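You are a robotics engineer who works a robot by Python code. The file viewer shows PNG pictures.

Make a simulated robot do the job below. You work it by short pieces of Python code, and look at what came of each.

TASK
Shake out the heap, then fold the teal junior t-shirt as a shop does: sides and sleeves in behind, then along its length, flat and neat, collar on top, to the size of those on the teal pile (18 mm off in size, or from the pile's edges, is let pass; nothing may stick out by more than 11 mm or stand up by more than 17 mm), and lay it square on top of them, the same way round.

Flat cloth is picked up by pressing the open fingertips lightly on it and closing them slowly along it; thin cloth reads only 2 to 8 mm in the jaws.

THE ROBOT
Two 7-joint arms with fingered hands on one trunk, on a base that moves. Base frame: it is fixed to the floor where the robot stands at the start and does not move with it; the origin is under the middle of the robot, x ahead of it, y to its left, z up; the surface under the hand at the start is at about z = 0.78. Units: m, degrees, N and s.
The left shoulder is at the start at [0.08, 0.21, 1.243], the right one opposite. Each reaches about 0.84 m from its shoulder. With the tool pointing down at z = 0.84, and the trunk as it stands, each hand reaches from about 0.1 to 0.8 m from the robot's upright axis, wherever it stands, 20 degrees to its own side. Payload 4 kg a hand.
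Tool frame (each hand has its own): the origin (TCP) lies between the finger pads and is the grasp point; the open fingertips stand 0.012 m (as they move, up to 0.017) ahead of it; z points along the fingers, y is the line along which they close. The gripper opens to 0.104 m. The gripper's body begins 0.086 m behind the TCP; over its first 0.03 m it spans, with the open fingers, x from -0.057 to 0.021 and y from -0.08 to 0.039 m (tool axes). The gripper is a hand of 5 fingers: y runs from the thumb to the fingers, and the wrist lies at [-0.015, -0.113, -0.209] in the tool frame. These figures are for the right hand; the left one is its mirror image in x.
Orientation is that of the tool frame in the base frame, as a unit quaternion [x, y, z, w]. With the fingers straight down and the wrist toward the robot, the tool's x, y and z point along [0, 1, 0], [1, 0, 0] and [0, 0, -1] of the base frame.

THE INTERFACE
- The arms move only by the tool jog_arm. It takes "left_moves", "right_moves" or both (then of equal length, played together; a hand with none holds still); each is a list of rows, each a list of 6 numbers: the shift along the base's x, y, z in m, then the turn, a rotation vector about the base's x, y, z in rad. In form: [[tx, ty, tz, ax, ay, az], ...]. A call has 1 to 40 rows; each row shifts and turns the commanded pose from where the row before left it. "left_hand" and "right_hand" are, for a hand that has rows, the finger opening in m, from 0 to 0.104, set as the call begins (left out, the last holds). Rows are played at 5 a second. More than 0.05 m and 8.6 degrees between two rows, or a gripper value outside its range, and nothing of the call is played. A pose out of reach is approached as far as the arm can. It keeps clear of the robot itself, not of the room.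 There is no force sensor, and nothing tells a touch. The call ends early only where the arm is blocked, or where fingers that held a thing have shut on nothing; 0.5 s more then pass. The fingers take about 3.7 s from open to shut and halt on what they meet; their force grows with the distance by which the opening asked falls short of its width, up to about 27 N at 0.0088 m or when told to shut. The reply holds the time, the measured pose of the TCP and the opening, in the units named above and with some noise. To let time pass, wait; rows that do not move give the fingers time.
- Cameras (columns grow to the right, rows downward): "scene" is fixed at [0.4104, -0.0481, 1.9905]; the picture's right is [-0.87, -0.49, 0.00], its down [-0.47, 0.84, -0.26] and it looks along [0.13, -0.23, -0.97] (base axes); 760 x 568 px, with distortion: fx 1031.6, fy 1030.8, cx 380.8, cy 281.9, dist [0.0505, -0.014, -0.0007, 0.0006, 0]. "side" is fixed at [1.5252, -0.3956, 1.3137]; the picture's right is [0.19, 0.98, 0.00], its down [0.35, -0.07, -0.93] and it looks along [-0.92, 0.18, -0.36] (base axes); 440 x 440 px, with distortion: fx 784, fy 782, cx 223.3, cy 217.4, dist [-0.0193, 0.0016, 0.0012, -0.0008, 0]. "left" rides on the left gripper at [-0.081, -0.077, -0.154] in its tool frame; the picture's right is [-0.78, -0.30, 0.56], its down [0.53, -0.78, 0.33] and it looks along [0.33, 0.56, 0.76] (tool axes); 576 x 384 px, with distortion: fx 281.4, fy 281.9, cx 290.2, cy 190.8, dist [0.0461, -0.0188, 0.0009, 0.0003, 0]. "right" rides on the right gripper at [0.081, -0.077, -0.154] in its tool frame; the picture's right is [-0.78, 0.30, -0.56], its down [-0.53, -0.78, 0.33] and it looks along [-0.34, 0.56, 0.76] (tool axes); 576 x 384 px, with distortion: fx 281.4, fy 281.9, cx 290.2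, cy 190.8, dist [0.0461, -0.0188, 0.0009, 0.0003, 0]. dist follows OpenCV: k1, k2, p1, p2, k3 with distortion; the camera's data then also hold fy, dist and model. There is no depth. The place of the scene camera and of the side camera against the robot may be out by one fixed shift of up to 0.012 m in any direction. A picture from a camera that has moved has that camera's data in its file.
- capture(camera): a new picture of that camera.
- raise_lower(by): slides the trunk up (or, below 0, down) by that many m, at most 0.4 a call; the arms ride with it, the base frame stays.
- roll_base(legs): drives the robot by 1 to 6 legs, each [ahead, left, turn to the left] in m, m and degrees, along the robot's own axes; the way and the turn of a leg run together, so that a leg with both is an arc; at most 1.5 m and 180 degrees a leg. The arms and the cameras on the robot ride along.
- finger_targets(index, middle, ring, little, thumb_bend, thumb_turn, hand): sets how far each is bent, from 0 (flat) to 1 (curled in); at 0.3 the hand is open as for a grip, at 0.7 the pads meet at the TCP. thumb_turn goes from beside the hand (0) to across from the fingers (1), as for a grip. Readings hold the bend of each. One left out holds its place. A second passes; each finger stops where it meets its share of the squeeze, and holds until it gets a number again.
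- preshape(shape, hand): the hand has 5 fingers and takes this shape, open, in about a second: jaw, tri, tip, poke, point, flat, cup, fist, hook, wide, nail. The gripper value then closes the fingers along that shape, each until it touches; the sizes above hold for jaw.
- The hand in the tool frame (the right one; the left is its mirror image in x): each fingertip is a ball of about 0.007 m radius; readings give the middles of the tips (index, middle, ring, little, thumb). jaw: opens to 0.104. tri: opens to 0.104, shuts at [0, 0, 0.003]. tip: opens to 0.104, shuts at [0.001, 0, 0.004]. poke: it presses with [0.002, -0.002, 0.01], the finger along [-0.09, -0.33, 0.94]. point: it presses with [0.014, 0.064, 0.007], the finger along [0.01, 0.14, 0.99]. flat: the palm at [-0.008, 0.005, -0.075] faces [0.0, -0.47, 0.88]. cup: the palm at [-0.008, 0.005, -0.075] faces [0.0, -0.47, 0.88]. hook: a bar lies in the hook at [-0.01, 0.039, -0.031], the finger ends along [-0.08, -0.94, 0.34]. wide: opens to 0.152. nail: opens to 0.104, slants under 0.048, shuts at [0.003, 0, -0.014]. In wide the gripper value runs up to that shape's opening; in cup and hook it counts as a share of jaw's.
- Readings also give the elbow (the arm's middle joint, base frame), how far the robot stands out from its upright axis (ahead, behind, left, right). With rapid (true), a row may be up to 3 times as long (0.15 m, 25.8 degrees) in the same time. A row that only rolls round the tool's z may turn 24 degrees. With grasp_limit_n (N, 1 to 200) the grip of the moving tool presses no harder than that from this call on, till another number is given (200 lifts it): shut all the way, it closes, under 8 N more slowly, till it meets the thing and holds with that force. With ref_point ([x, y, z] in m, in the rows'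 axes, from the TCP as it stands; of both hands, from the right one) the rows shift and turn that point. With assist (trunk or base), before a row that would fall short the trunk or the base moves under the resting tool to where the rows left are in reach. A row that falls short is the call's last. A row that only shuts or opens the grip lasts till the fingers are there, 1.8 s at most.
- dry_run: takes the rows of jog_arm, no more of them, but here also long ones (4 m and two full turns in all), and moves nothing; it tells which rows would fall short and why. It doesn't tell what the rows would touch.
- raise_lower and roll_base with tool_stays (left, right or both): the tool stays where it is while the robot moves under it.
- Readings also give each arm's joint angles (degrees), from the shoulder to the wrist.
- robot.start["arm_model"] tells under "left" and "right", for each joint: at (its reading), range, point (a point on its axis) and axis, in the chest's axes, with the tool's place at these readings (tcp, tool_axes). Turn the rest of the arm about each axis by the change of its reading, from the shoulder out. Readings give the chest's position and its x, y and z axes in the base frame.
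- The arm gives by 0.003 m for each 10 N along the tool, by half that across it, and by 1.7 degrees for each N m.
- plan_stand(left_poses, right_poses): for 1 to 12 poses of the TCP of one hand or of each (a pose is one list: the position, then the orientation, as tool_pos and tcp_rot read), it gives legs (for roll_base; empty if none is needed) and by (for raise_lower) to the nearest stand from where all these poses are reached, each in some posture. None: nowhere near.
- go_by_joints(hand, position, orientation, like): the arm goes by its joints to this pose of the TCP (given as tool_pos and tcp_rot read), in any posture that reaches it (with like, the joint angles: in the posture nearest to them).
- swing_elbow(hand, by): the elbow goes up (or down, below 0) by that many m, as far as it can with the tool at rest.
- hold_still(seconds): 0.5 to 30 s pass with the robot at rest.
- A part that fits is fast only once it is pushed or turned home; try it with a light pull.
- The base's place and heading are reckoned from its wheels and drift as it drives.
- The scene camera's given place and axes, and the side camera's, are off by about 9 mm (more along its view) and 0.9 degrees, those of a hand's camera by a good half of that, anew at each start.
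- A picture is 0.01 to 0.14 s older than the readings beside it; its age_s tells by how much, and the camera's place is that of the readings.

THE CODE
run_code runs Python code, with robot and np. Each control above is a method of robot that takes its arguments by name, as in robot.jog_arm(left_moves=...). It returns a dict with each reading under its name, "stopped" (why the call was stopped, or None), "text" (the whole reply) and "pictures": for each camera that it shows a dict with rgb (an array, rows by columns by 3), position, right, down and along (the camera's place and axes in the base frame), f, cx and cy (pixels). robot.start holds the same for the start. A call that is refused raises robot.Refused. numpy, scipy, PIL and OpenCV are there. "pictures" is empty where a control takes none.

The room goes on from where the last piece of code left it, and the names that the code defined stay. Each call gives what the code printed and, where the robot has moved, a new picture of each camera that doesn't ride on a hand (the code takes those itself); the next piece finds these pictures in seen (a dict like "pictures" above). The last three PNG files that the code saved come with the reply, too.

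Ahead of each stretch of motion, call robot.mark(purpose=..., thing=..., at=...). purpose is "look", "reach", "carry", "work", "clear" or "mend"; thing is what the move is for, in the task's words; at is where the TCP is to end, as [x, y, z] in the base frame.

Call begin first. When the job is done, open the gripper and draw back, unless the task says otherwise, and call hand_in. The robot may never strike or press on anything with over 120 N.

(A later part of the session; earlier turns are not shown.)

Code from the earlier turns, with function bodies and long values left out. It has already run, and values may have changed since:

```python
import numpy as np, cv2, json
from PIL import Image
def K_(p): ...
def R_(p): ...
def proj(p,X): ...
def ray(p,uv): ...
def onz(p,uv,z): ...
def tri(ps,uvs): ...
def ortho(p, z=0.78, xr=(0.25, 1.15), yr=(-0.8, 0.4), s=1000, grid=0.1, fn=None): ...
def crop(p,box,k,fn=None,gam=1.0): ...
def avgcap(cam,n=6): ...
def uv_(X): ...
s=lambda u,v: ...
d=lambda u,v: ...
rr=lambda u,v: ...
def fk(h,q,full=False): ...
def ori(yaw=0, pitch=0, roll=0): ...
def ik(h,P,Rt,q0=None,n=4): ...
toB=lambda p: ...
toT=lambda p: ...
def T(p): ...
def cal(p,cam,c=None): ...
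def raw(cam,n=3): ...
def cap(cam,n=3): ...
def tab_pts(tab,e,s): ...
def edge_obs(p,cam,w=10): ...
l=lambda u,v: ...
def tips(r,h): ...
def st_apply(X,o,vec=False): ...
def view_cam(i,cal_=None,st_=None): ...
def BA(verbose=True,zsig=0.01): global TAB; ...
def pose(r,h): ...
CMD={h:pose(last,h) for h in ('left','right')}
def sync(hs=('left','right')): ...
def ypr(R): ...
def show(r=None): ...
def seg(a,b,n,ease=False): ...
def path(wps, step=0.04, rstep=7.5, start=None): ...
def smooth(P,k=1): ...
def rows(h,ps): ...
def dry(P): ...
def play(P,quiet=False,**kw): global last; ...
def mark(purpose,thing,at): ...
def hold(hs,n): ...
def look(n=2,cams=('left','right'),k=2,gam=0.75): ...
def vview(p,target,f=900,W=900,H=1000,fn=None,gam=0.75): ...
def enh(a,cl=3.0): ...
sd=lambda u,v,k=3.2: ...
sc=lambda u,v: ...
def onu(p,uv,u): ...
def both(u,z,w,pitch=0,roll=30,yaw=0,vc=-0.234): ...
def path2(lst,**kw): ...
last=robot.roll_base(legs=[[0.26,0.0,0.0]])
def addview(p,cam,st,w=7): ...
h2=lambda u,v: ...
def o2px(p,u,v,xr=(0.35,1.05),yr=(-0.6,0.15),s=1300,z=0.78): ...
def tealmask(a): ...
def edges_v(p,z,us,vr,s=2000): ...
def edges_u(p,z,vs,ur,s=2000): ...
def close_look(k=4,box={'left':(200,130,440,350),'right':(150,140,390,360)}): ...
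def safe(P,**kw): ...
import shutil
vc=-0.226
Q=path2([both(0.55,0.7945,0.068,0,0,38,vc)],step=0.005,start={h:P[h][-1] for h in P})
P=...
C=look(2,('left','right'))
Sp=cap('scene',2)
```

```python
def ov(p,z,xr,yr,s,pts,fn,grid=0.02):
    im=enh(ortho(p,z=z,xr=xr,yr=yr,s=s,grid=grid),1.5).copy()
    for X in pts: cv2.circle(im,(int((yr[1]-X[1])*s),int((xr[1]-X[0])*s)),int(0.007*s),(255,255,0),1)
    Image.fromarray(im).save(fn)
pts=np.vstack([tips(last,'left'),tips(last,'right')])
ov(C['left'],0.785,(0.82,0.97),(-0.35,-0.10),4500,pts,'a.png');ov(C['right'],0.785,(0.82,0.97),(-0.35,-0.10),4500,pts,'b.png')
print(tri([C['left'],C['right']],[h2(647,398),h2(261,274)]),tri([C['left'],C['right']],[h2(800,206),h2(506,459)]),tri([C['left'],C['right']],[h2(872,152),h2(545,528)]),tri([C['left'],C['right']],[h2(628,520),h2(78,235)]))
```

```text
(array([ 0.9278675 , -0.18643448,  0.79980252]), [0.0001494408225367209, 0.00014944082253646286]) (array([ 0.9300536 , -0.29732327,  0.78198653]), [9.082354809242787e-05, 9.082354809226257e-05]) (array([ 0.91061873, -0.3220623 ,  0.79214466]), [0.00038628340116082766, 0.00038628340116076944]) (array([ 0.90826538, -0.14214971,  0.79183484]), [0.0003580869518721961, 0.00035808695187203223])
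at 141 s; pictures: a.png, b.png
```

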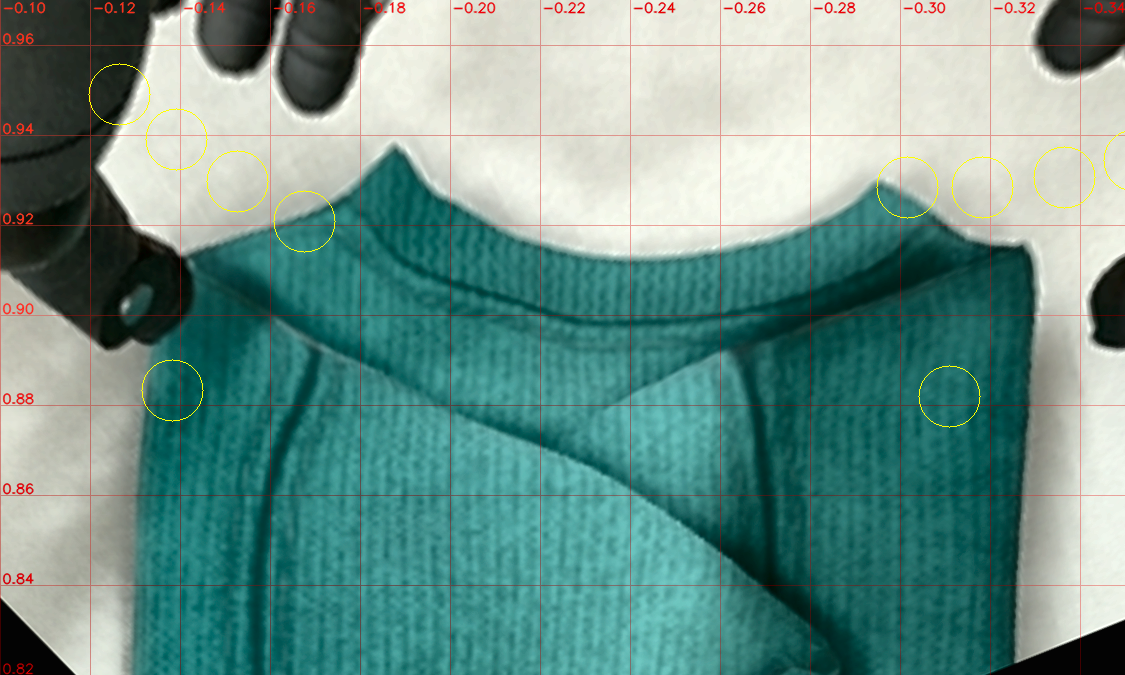

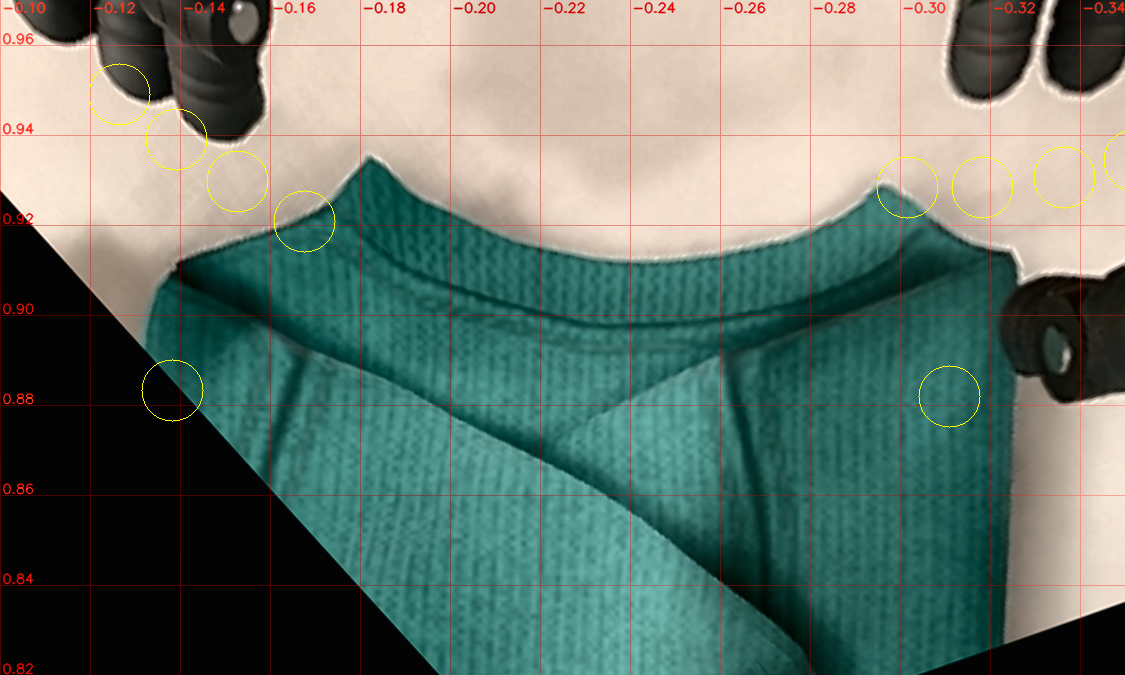

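```python
Rl=ori(-29,0,-4);Rr=ori(3,0,1)
P=path({'left':[([0.911,-0.152,0.803],Rl),([0.911,-0.152,0.7922],Rl)],'right':[([0.909,-0.314,0.803],Rr),([0.909,-0.314,0.7916],Rr)]},step=[0.012,0.004])
safe(P)
C=close_look();shutil.copy('a.png','d.png')
P=path({'left':[([0.903,-0.148,0.7922],None)],'right':[([0.900,-0.3145,0.7916],None)]},step=0.002)
P={h:P[h]+[P[h][-1]]*3 for h in P}
play(P,left_hand=0.0,right_hand=0.0)
C=look(2,('left','right'))
```

```text
t 142.5 stopped None chest z 1.2429
  left [ 0.9115 -0.1529  0.7952] ypr [-29.1   0.1  -4.1] err [ 0.5 -0.9  3. ] open 0.0345 q [  1  62 -59  16  74 -37 -27] elb [0.55 0.01 1.09]
  right [ 0.9094 -0.3129  0.794 ] ypr [3.2 0.  1.1] err [0.4 1.1 2.4] open 0.0323 q [  7  57 -66  34  33 -41  33] elb [ 0.54 -0.48  1.07]
t 144.8 stopped None chest z 1.2427
  left [ 0.9023 -0.1484  0.7921] ypr [-29.1   0.3  -4.1] err [-0.7 -0.4 -0.1] open 0.0 q [  4  59 -61  23  70 -38 -23] elb [0.54 0.03 1.08]
  right [ 0.9019 -0.3122  0.7954] ypr [3.2 0.1 1.2] err [1.9 2.3 3.8] open 0.0 q [  9  56 -67  38  32 -42  35] elb [ 0.53 -0.49  1.07]
at 147 s; pictures: scene, side, d.png, a.png, b.png
```

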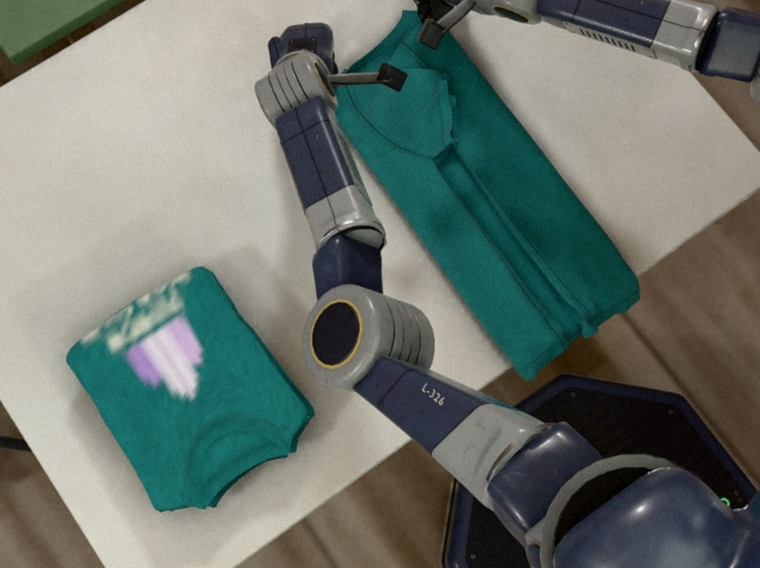

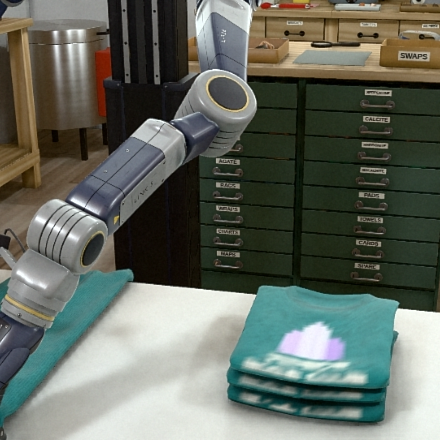

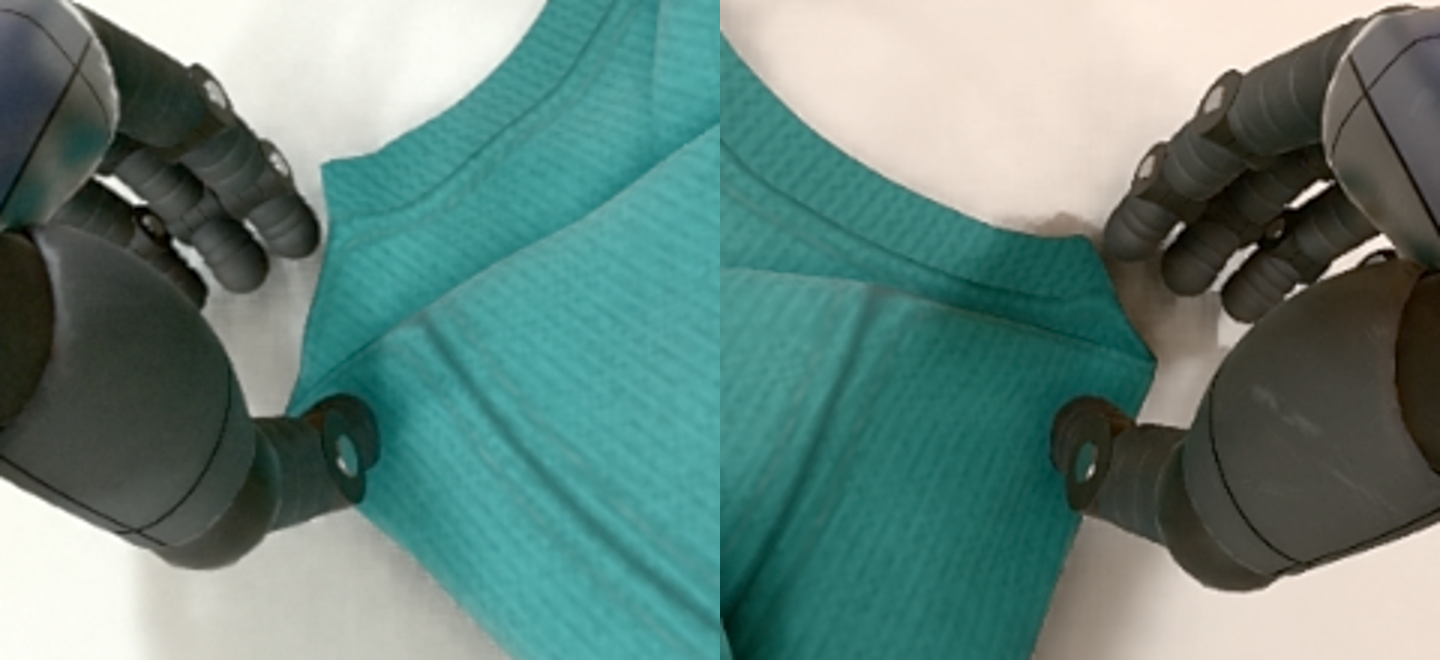

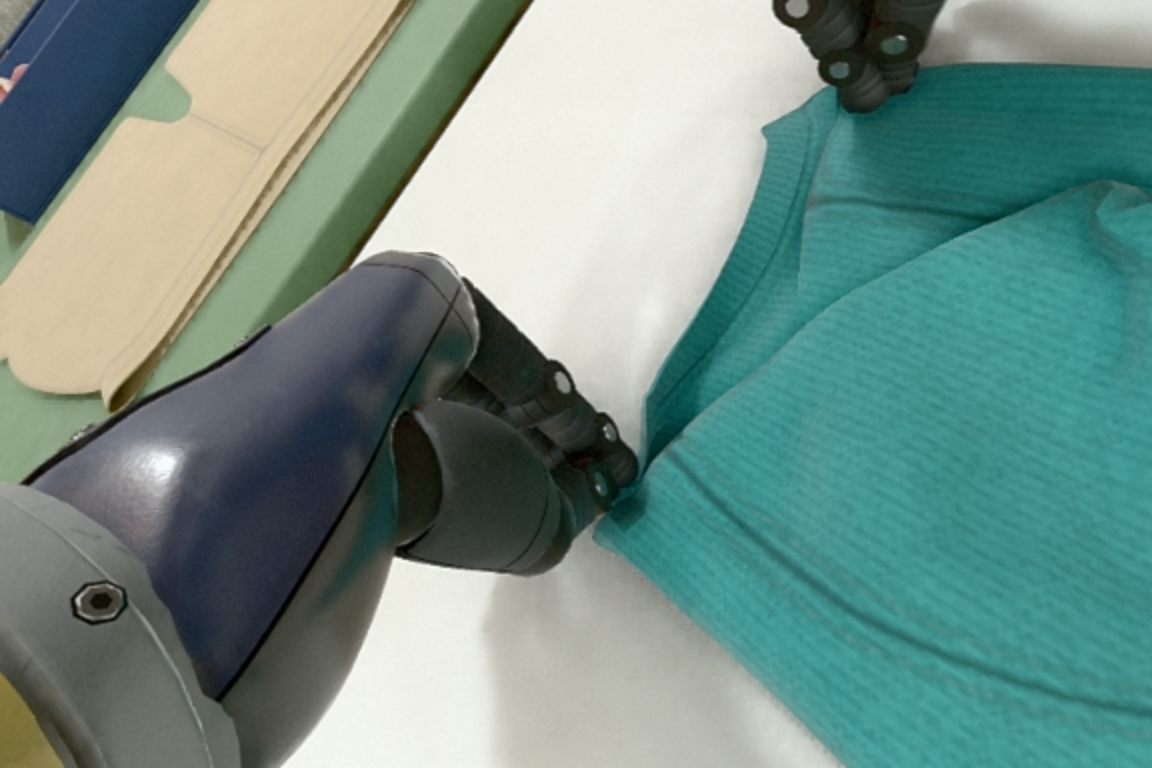

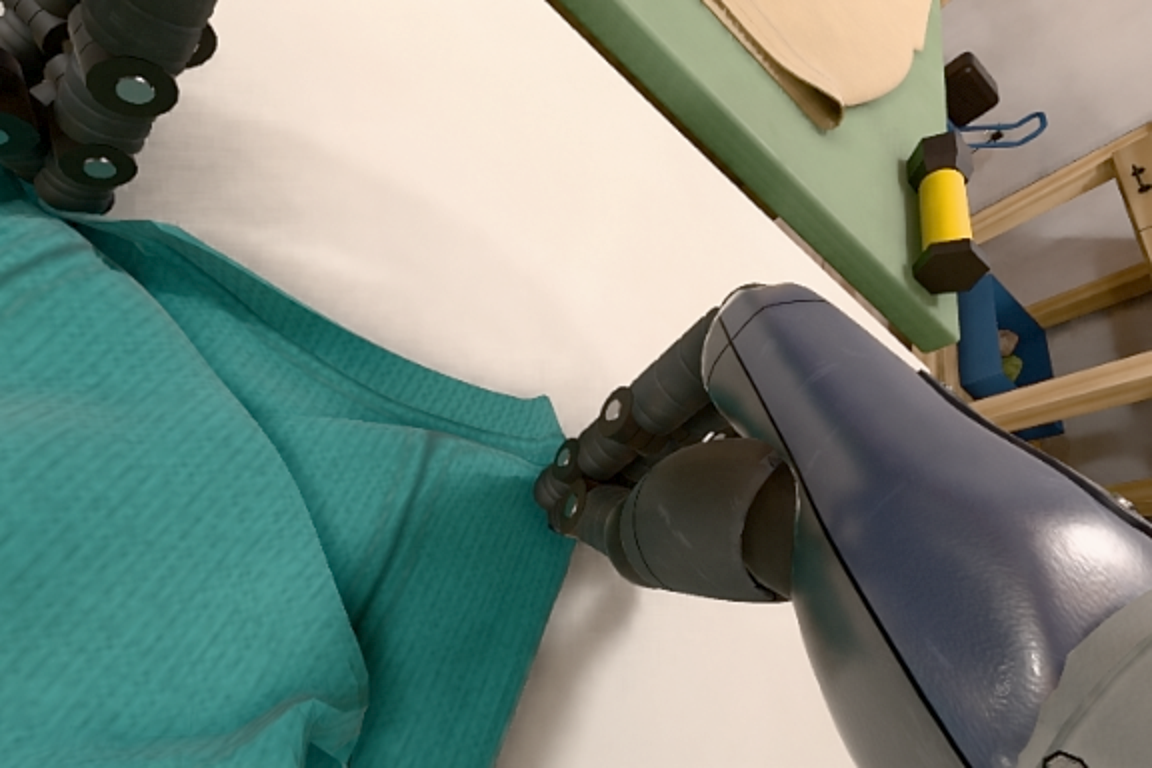

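```python
print(last['left_fingertips'],last['left_bend']);print(last['right_fingertips'],last['right_bend'])
C={c:cap(c,5) for c in ('left','right')}
Image.fromarray(np.hstack([enh(crop(C['left'],(260,180,370,310),6,gam=0.6),2),enh(crop(C['right'],(220,180,330,310),6,gam=0.6),2)])).save('a.png')
Image.fromarray(np.hstack([enh(crop(C['left'],(370,0,480,110),6,gam=0.6),2),enh(crop(C['right'],(0,50,110,160),6,gam=0.6),2)])).save('b.png')
Sp=cap('scene',2);ortho(Sp,z=0.785,xr=(0.35,1.05),yr=(-0.6,0.15),s=1300,grid=0.05,fn='c.png');
```

```text
[[-0.0065, 0.0001, 0.0031], [0.0093, -0.0016, 0.0031], [0.0269, -0.0006, 0.0008], [0.043, 0.0027, -0.0122], [0.0012, -0.0007, 0.0011]] [0.71, 0.72, 0.72, 0.72, 0.74, 1.0]
[[0.0056, -0.0002, 0.0036], [-0.0116, 0.0004, 0.004], [-0.0281, 0.0001, 0.0014], [-0.0432, 0.0011, -0.0114], [-0.0009, -0.0075, 0.0054]] [0.71, 0.72, 0.72, 0.72, 0.7, 1.0]
at 156 s; pictures: a.png, b.png, c.png
```

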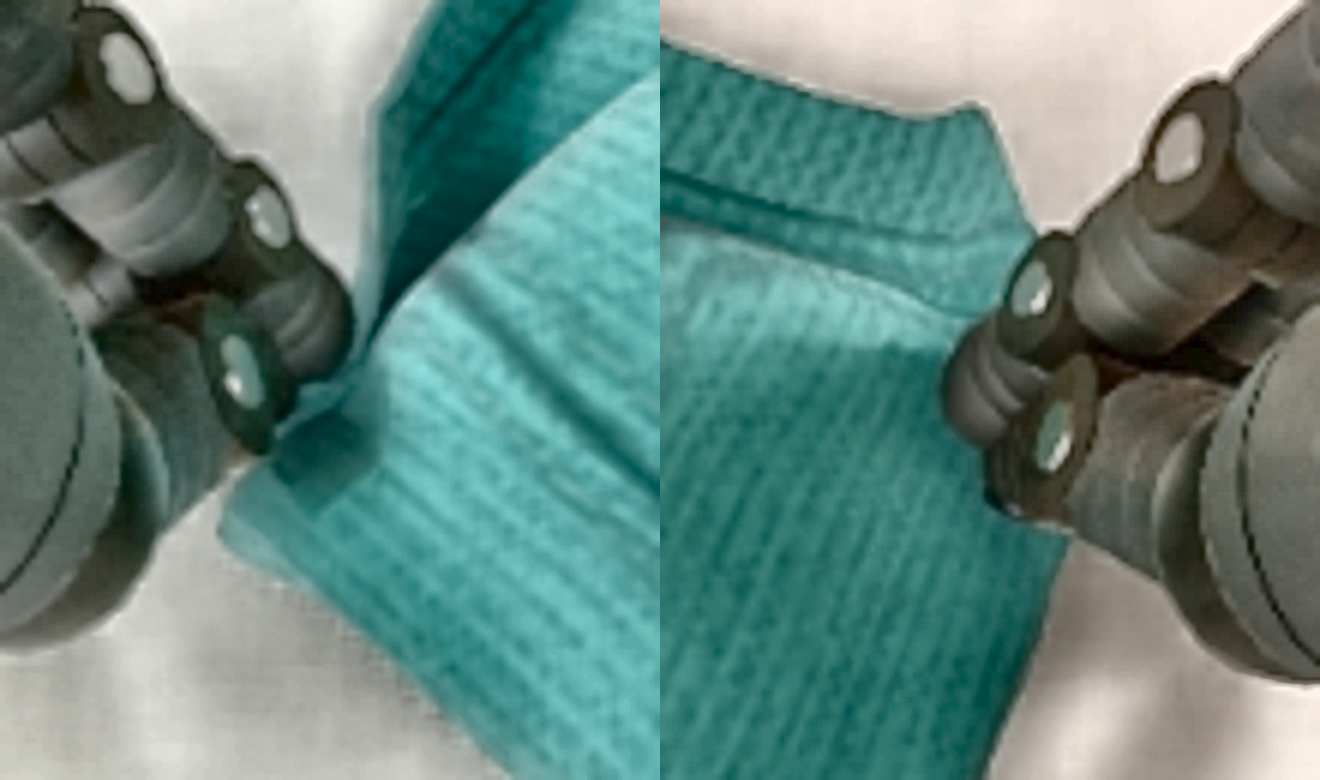

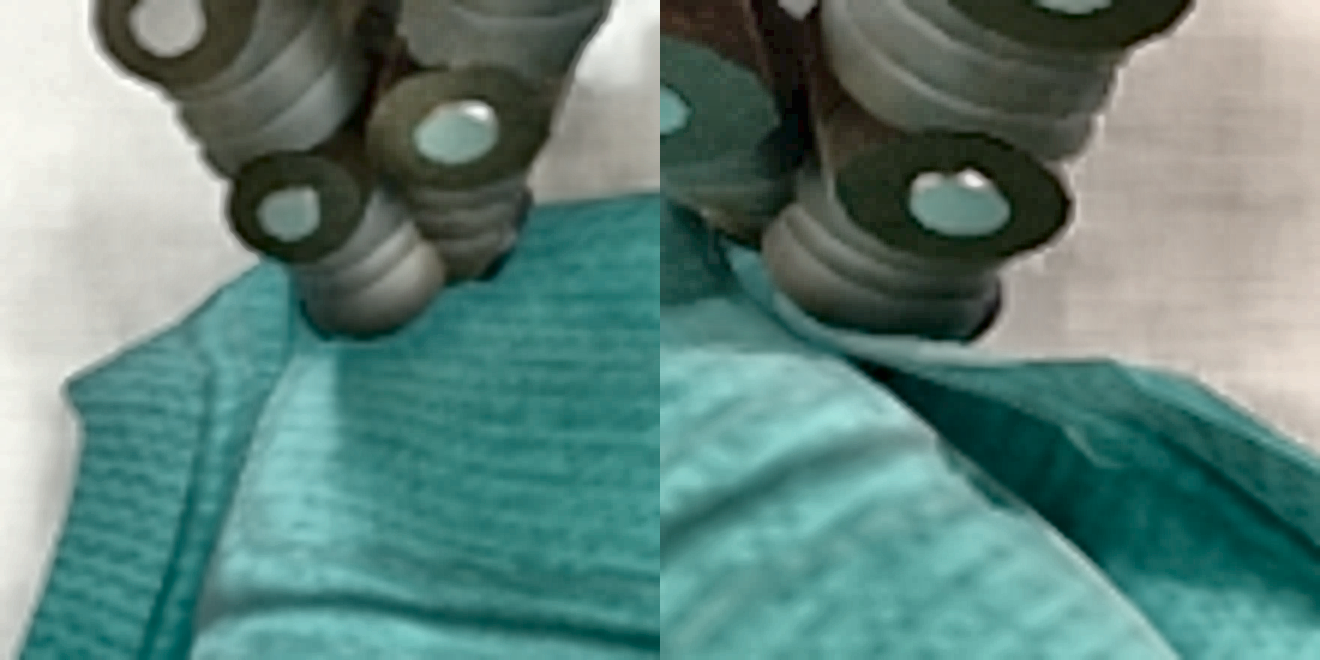

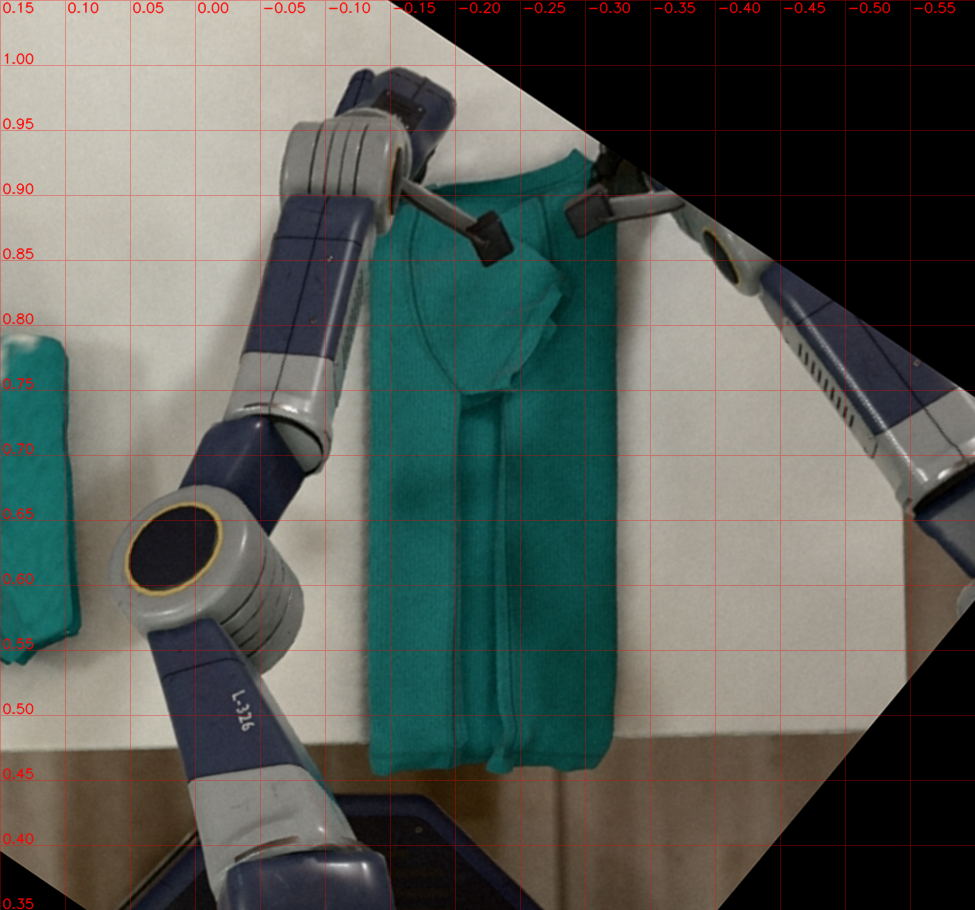

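```python
mark('mend','shoulder corners of the teal t-shirt',[0.909,-0.309,0.792])
P=path({'left':[([0.905,-0.150,0.808],None),([0.905,-0.157,0.825],None)],'right':[([0.901,-0.313,0.808],None),([0.905,-0.310,0.825],None)]},step=0.009)
P={h:P[h]+[P[h][-1]]*2 for h in P}
play(P,left_hand=0.047,right_hand=0.047,quiet=True)
last=robot.raise_lower(by=-0.11,tool_stays='both');show();sync()
C=look(2,('left','right'))
Sp=cap('scene',2);ortho(Sp,z=0.785,xr=(0.35,1.05),yr=(-0.6,0.15),s=1300,grid=0.05,fn='c.png');
```

```text
t 159.7 stopped None chest z 1.1344
  left [ 0.9041 -0.1577  0.8248] ypr [-29.1   0.2  -4.2] err [-0.9 -0.7 -0.2] open 0.0469 q [ 14  69 -67  45  65 -54  -3] elb [0.56 0.07 1.02]
  right [ 0.9055 -0.3092  0.8263] ypr [ 3.2 -0.   1. ] err [0.5 0.8 1.3] open 0.0457 q [ 15  66 -66  55  36 -62  36] elb [ 0.55 -0.52  1.  ]
at 160 s; pictures: scene, side, a.png, b.png, c.png
```

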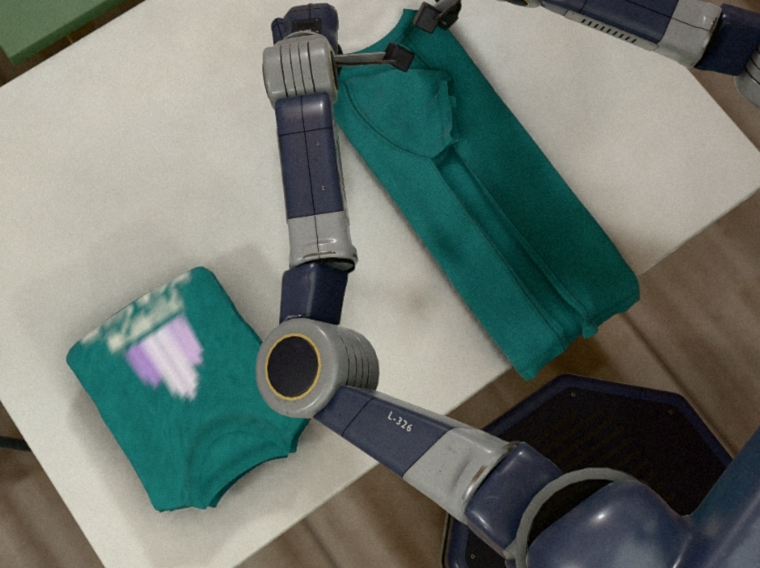

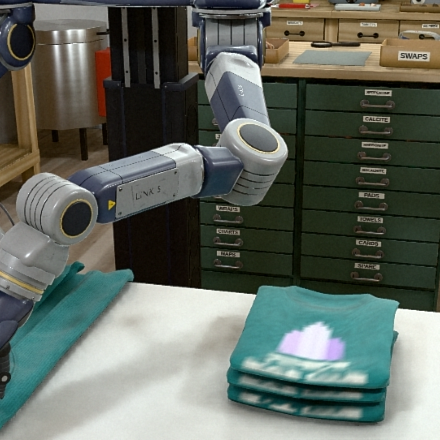

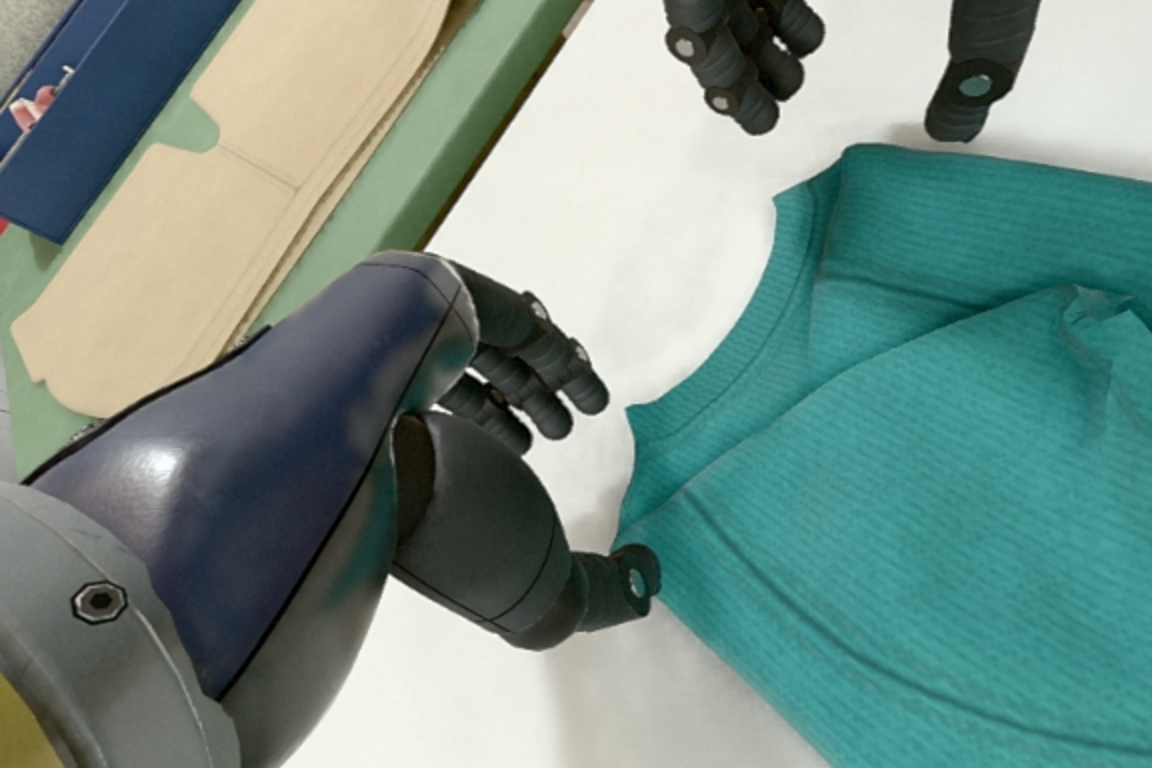

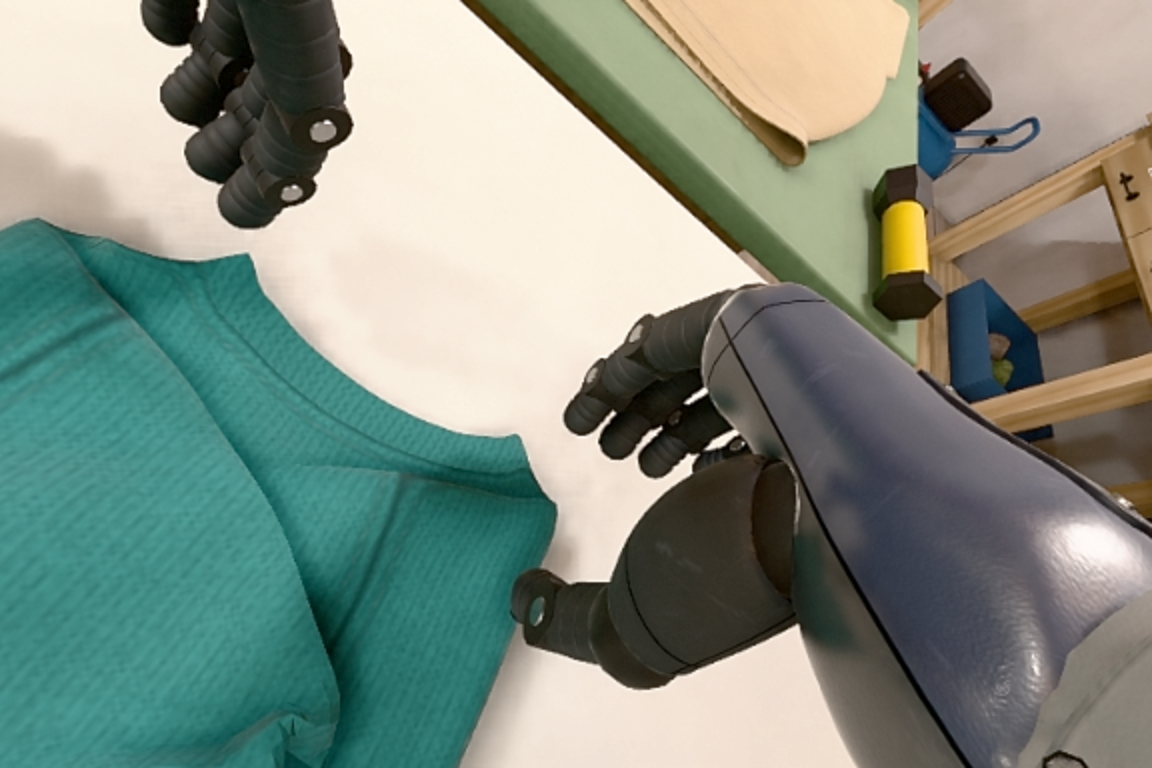

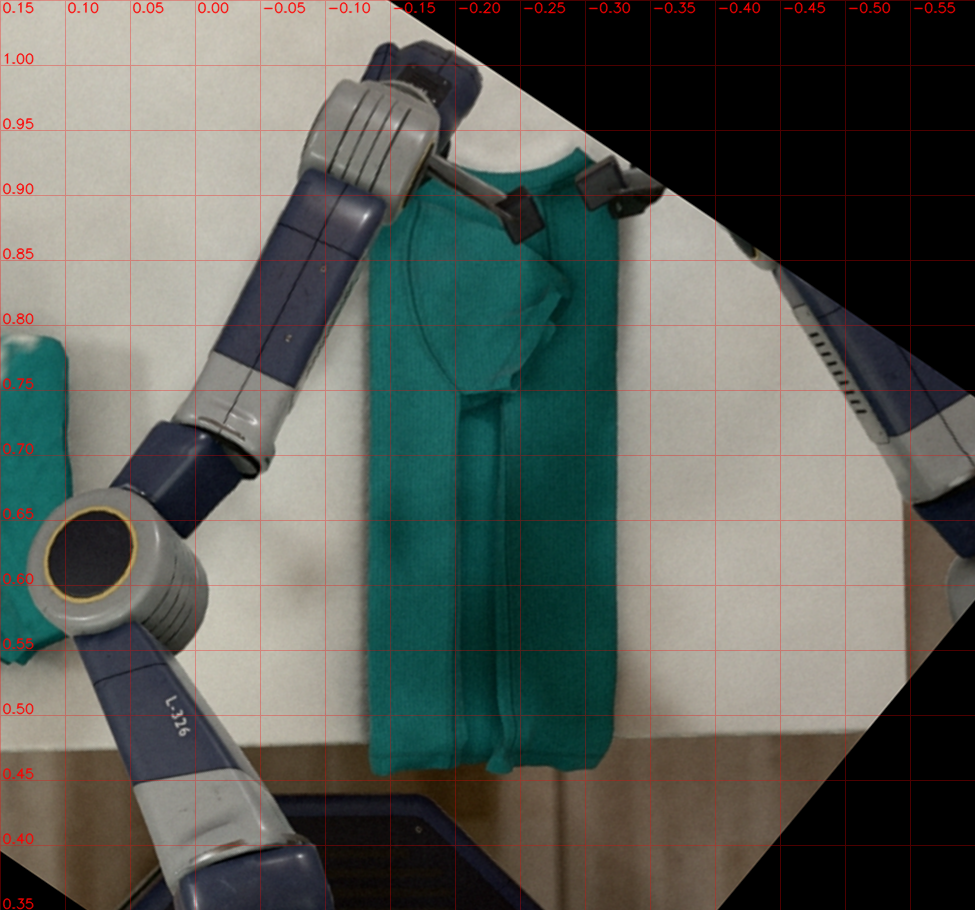

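```python
print(tri([C['left'],C['right']],[h2(626,408),h2(248,254)])[0],tri([C['left'],C['right']],[h2(774,198),h2(519,435)])[0],tri([C['left'],C['right']],[h2(848,146),h2(557,505)])[0],tri([C['left'],C['right']],[h2(613,545),h2(38,218)])[0])
def tipsat(h,p,R): return np.array([np.array(p)+R@np.array(t) for t in last[h+'_fingertips']])
def camat(h,p,R): return np.array(p)+R@np.array([0.081 if h=='right' else -0.081,-0.077,-0.154])
GL=([0.912,-0.166,0.7925],ori(-30,-5,-3));GR=([0.913,-0.309,0.792],ori(8,-5,2))
pts=np.vstack([tipsat('left',*GL),tipsat('right',*GR)]);print(pts.round(4))
print(camat('left',*GL)-camat('right',*GR),camat('left',*CMD['left'])-camat('right',*CMD['right']))
ov(C['left'],0.785,(0.82,0.97),(-0.35,-0.10),4500,pts,'a.png');ov(C['right'],0.785,(0.82,0.97),(-0.35,-0.10),4500,pts,'b.png')
```

```text
[ 0.9270064  -0.18331595  0.80061429] [ 0.93980096 -0.29638157  0.77906514] [ 0.91989546 -0.3217104   0.78636858] [ 0.90485843 -0.13774591  0.78913277]
[[ 0.9351 -0.1868  0.7867]
 [ 0.9429 -0.1718  0.7856]
 [ 0.9519 -0.1581  0.788 ]
 [ 0.9631 -0.1456  0.799 ]
 [ 0.8843 -0.1496  0.7927]
 [ 0.9425 -0.2988  0.7858]
 [ 0.9444 -0.315   0.7847]
 [ 0.9472 -0.3315  0.7879]
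 [ 0.9525 -0.3467  0.8001]
 [ 0.8816 -0.3138  0.792 ]]
[-0.01890324  0.04602674  0.00179045] [-0.02178281  0.05457893  0.00228154]
at 160 s; pictures: a.png, b.png
```

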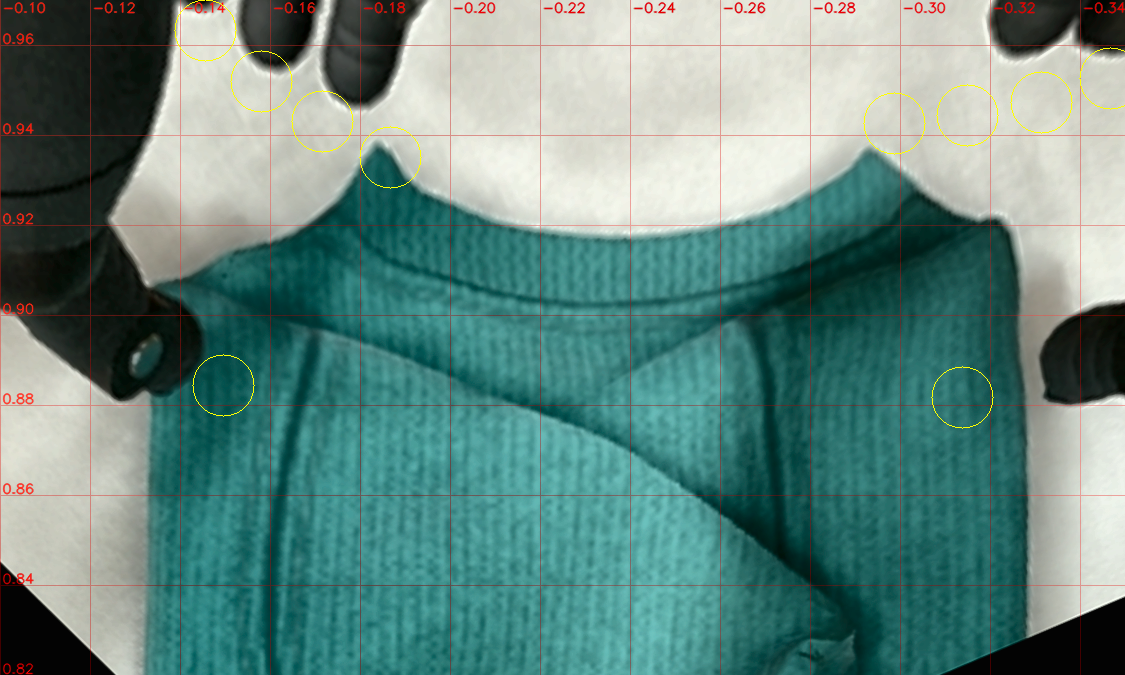

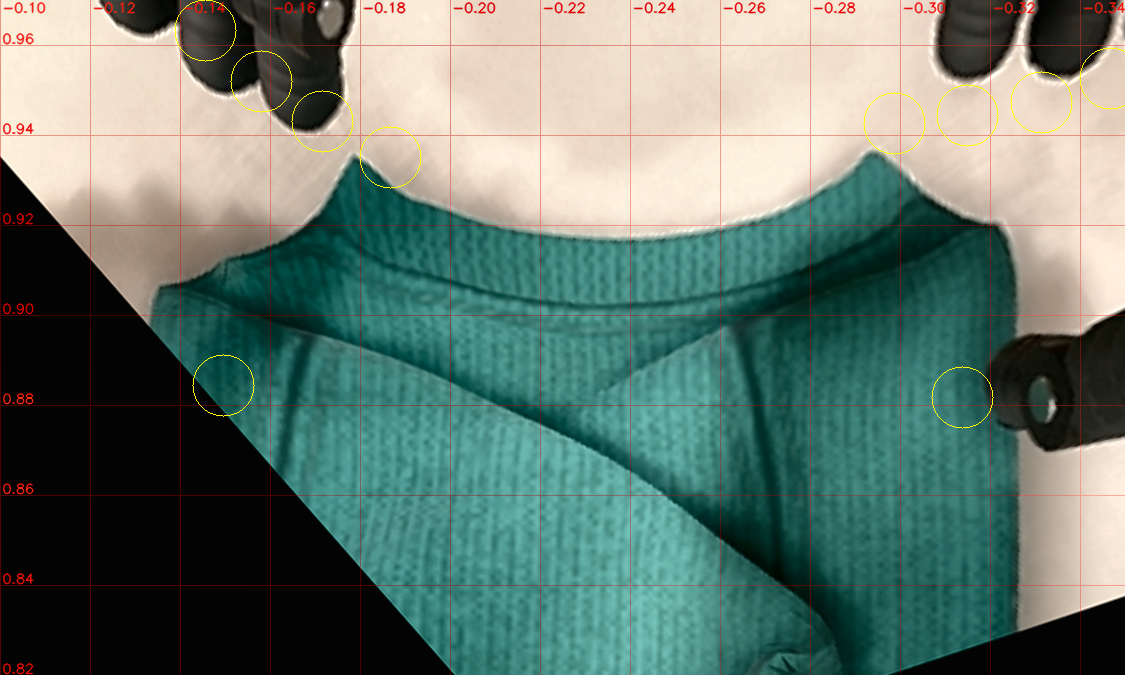

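```python
mark('reach','shoulder corners of the teal t-shirt',[0.889,-0.313,0.792])
def zfor(h,R,op,zf=0.7858):
    sg=1 if h=='right' else -1
    return zf-min((R@np.array([sg*0.006,op/2+0.0075,0.004]))[2],(R@np.array([-sg*0.011,op/2+0.0075,0.0037]))[2])
Rl=ori(-32,-7,-2);Rr=ori(13,-7,1)
zl=zfor('left',Rl,0.047);zr=zfor('right',Rr,0.047);print(zl,zr)
P=path({'left':[([0.916,-0.168,0.804],Rl),([0.916,-0.168,zl],Rl)],'right':[([0.919,-0.306,0.804],Rr),([0.919,-0.306,zr],Rr)]},step=[0.01,0.004])
print(camat('left',*P['left'][-1])-camat('right',*P['right'][-1]))
safe(P)
print(tips(last,'left')[:,2].round(4),tips(last,'right')[:,2].round(4))
C=close_look()
```

```text
0.7936297263060106 0.7934422397351257
[-0.01803211  0.04152289  0.00152658]
t 161.2 stopped None chest z 1.1346
  left [ 0.9166 -0.1684  0.7955] ypr [-31.9  -7.   -1.8] err [ 0.6 -0.4  1.9] open 0.0473 q [  1  73 -65  23  70 -55 -15] elb [0.58 0.01 1.04]
  right [ 0.9194 -0.3054  0.7946] ypr [12.7 -6.9  1.3] err [0.4 0.6 1.2] open 0.0457 q [  7  69 -61  35  50 -58  13] elb [ 0.57 -0.48  1.02]
[0.7885 0.7878 0.7905 0.8018 0.7968] [0.7873 0.7875 0.7898 0.8021 0.7956]
at 161 s; pictures: scene, side, a.png
```

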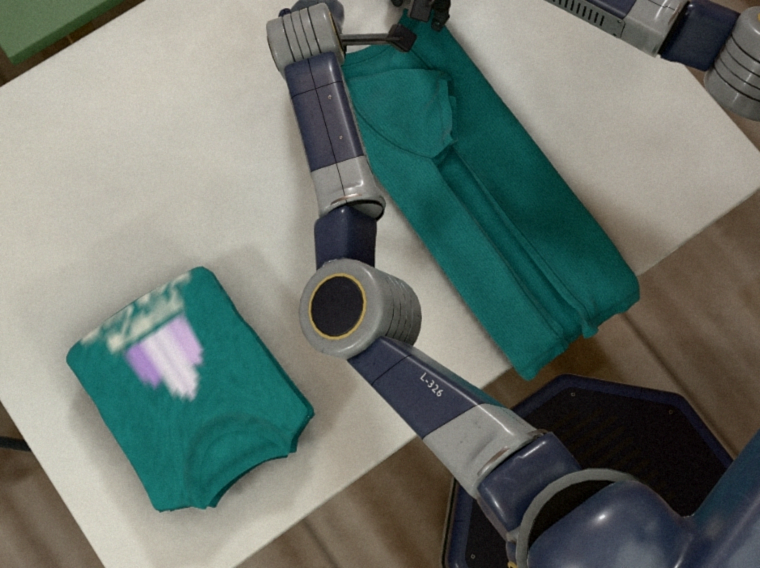

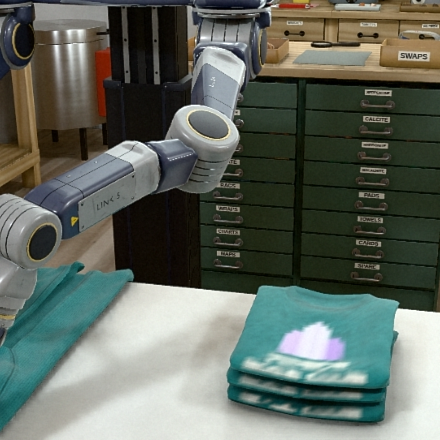

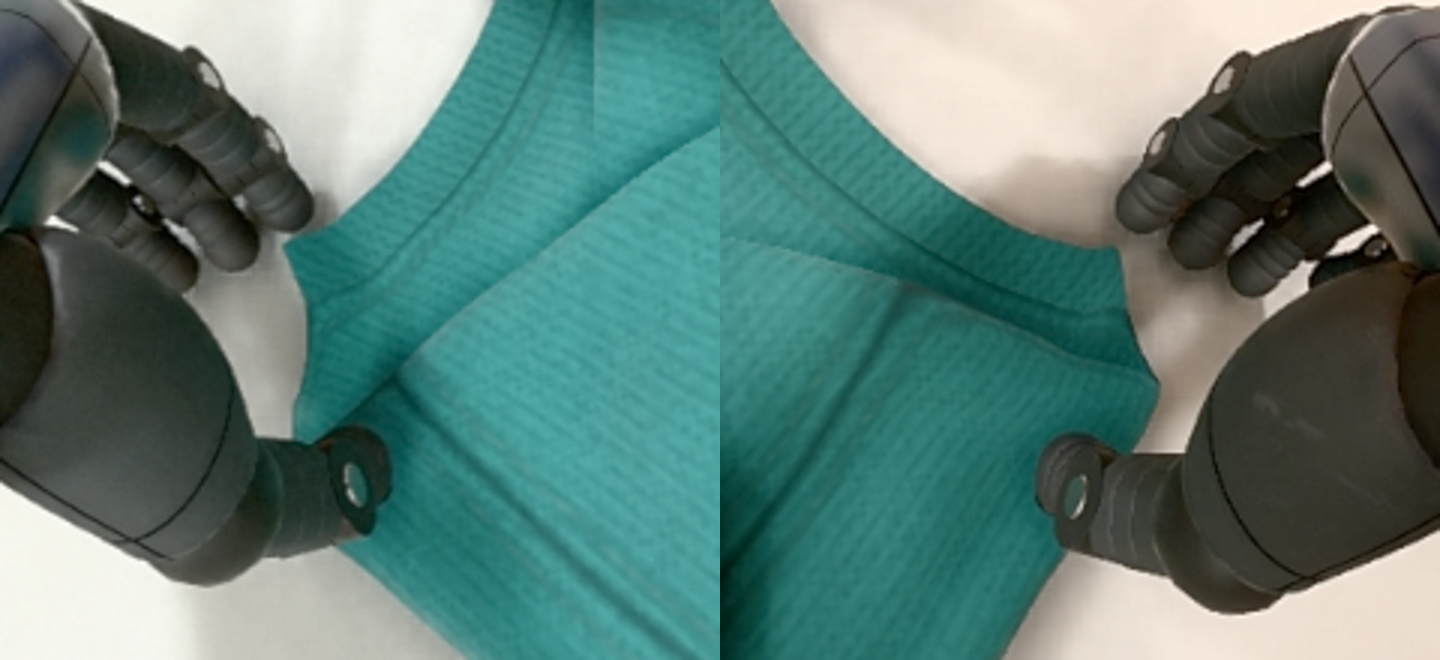

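```python
show()
zl=zfor('left',Rl,0.022);zr=zfor('right',Rr,0.022);print(zl,zr)
P=path({'left':[([0.893,-0.156,zl],Rl)],'right':[([0.899,-0.310,zr],Rr)]},step=0.0045)
print(camat('left',*P['left'][-1])-camat('right',*P['right'][-1]))
safe(P,left_hand=0.022,right_hand=0.022)
print(tips(last,'left').round(4),tips(last,'right').round(4))
C=close_look()
Image.fromarray(np.hstack([enh(crop(C['left'],(370,0,500,130),5,gam=0.6),2),enh(crop(C['right'],(0,50,130,180),5,gam=0.6),2)])).save('b.png')
```

```text
t 161.2 stopped None chest z 1.1346
  left [ 0.9166 -0.1684  0.7955] ypr [-31.9  -7.   -1.8] err [ 0.6 -0.4  1.9] open 0.0473 q [  1  73 -65  23  70 -55 -15] elb [0.58 0.01 1.04]
  right [ 0.9194 -0.3054  0.7946] ypr [12.7 -6.9  1.3] err [0.4 0.6 1.2] open 0.0457 q [  7  69 -61  35  50 -58  13] elb [ 0.57 -0.48  1.02]
0.7921072875073363 0.7919191049587024
[-0.02103211  0.05752289  0.00152728]
t 162.9 stopped None chest z 1.1345
  left [ 0.8926 -0.1562  0.792 ] ypr [-31.9  -7.3  -1.9] err [-0.4 -0.2 -0.1] open 0.0138 q [  8  70 -67  37  66 -57  -9] elb [0.56 0.05 1.02]
  right [ 0.8995 -0.3096  0.7921] ypr [12.6 -7.1  1.3] err [0.5 0.4 0.2] open 0.0155 q [ 12  66 -62  44  47 -61  17] elb [ 0.56 -0.5   1.  ]
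[[ 0.8983 -0.1675  0.7875]
 [ 0.9076 -0.153   0.7867]
 [ 0.9146 -0.1379  0.7899]
 [ 0.9256 -0.1261  0.8002]
 [ 0.8856 -0.153   0.7922]] [[ 0.9104 -0.3014  0.7878]
 [ 0.9154 -0.3177  0.7873]
 [ 0.9158 -0.3331  0.7896]
 [ 0.9234 -0.3482  0.8014]
 [ 0.8909 -0.3113  0.7924]]
at 164 s; pictures: scene, side, a.png, b.png
```

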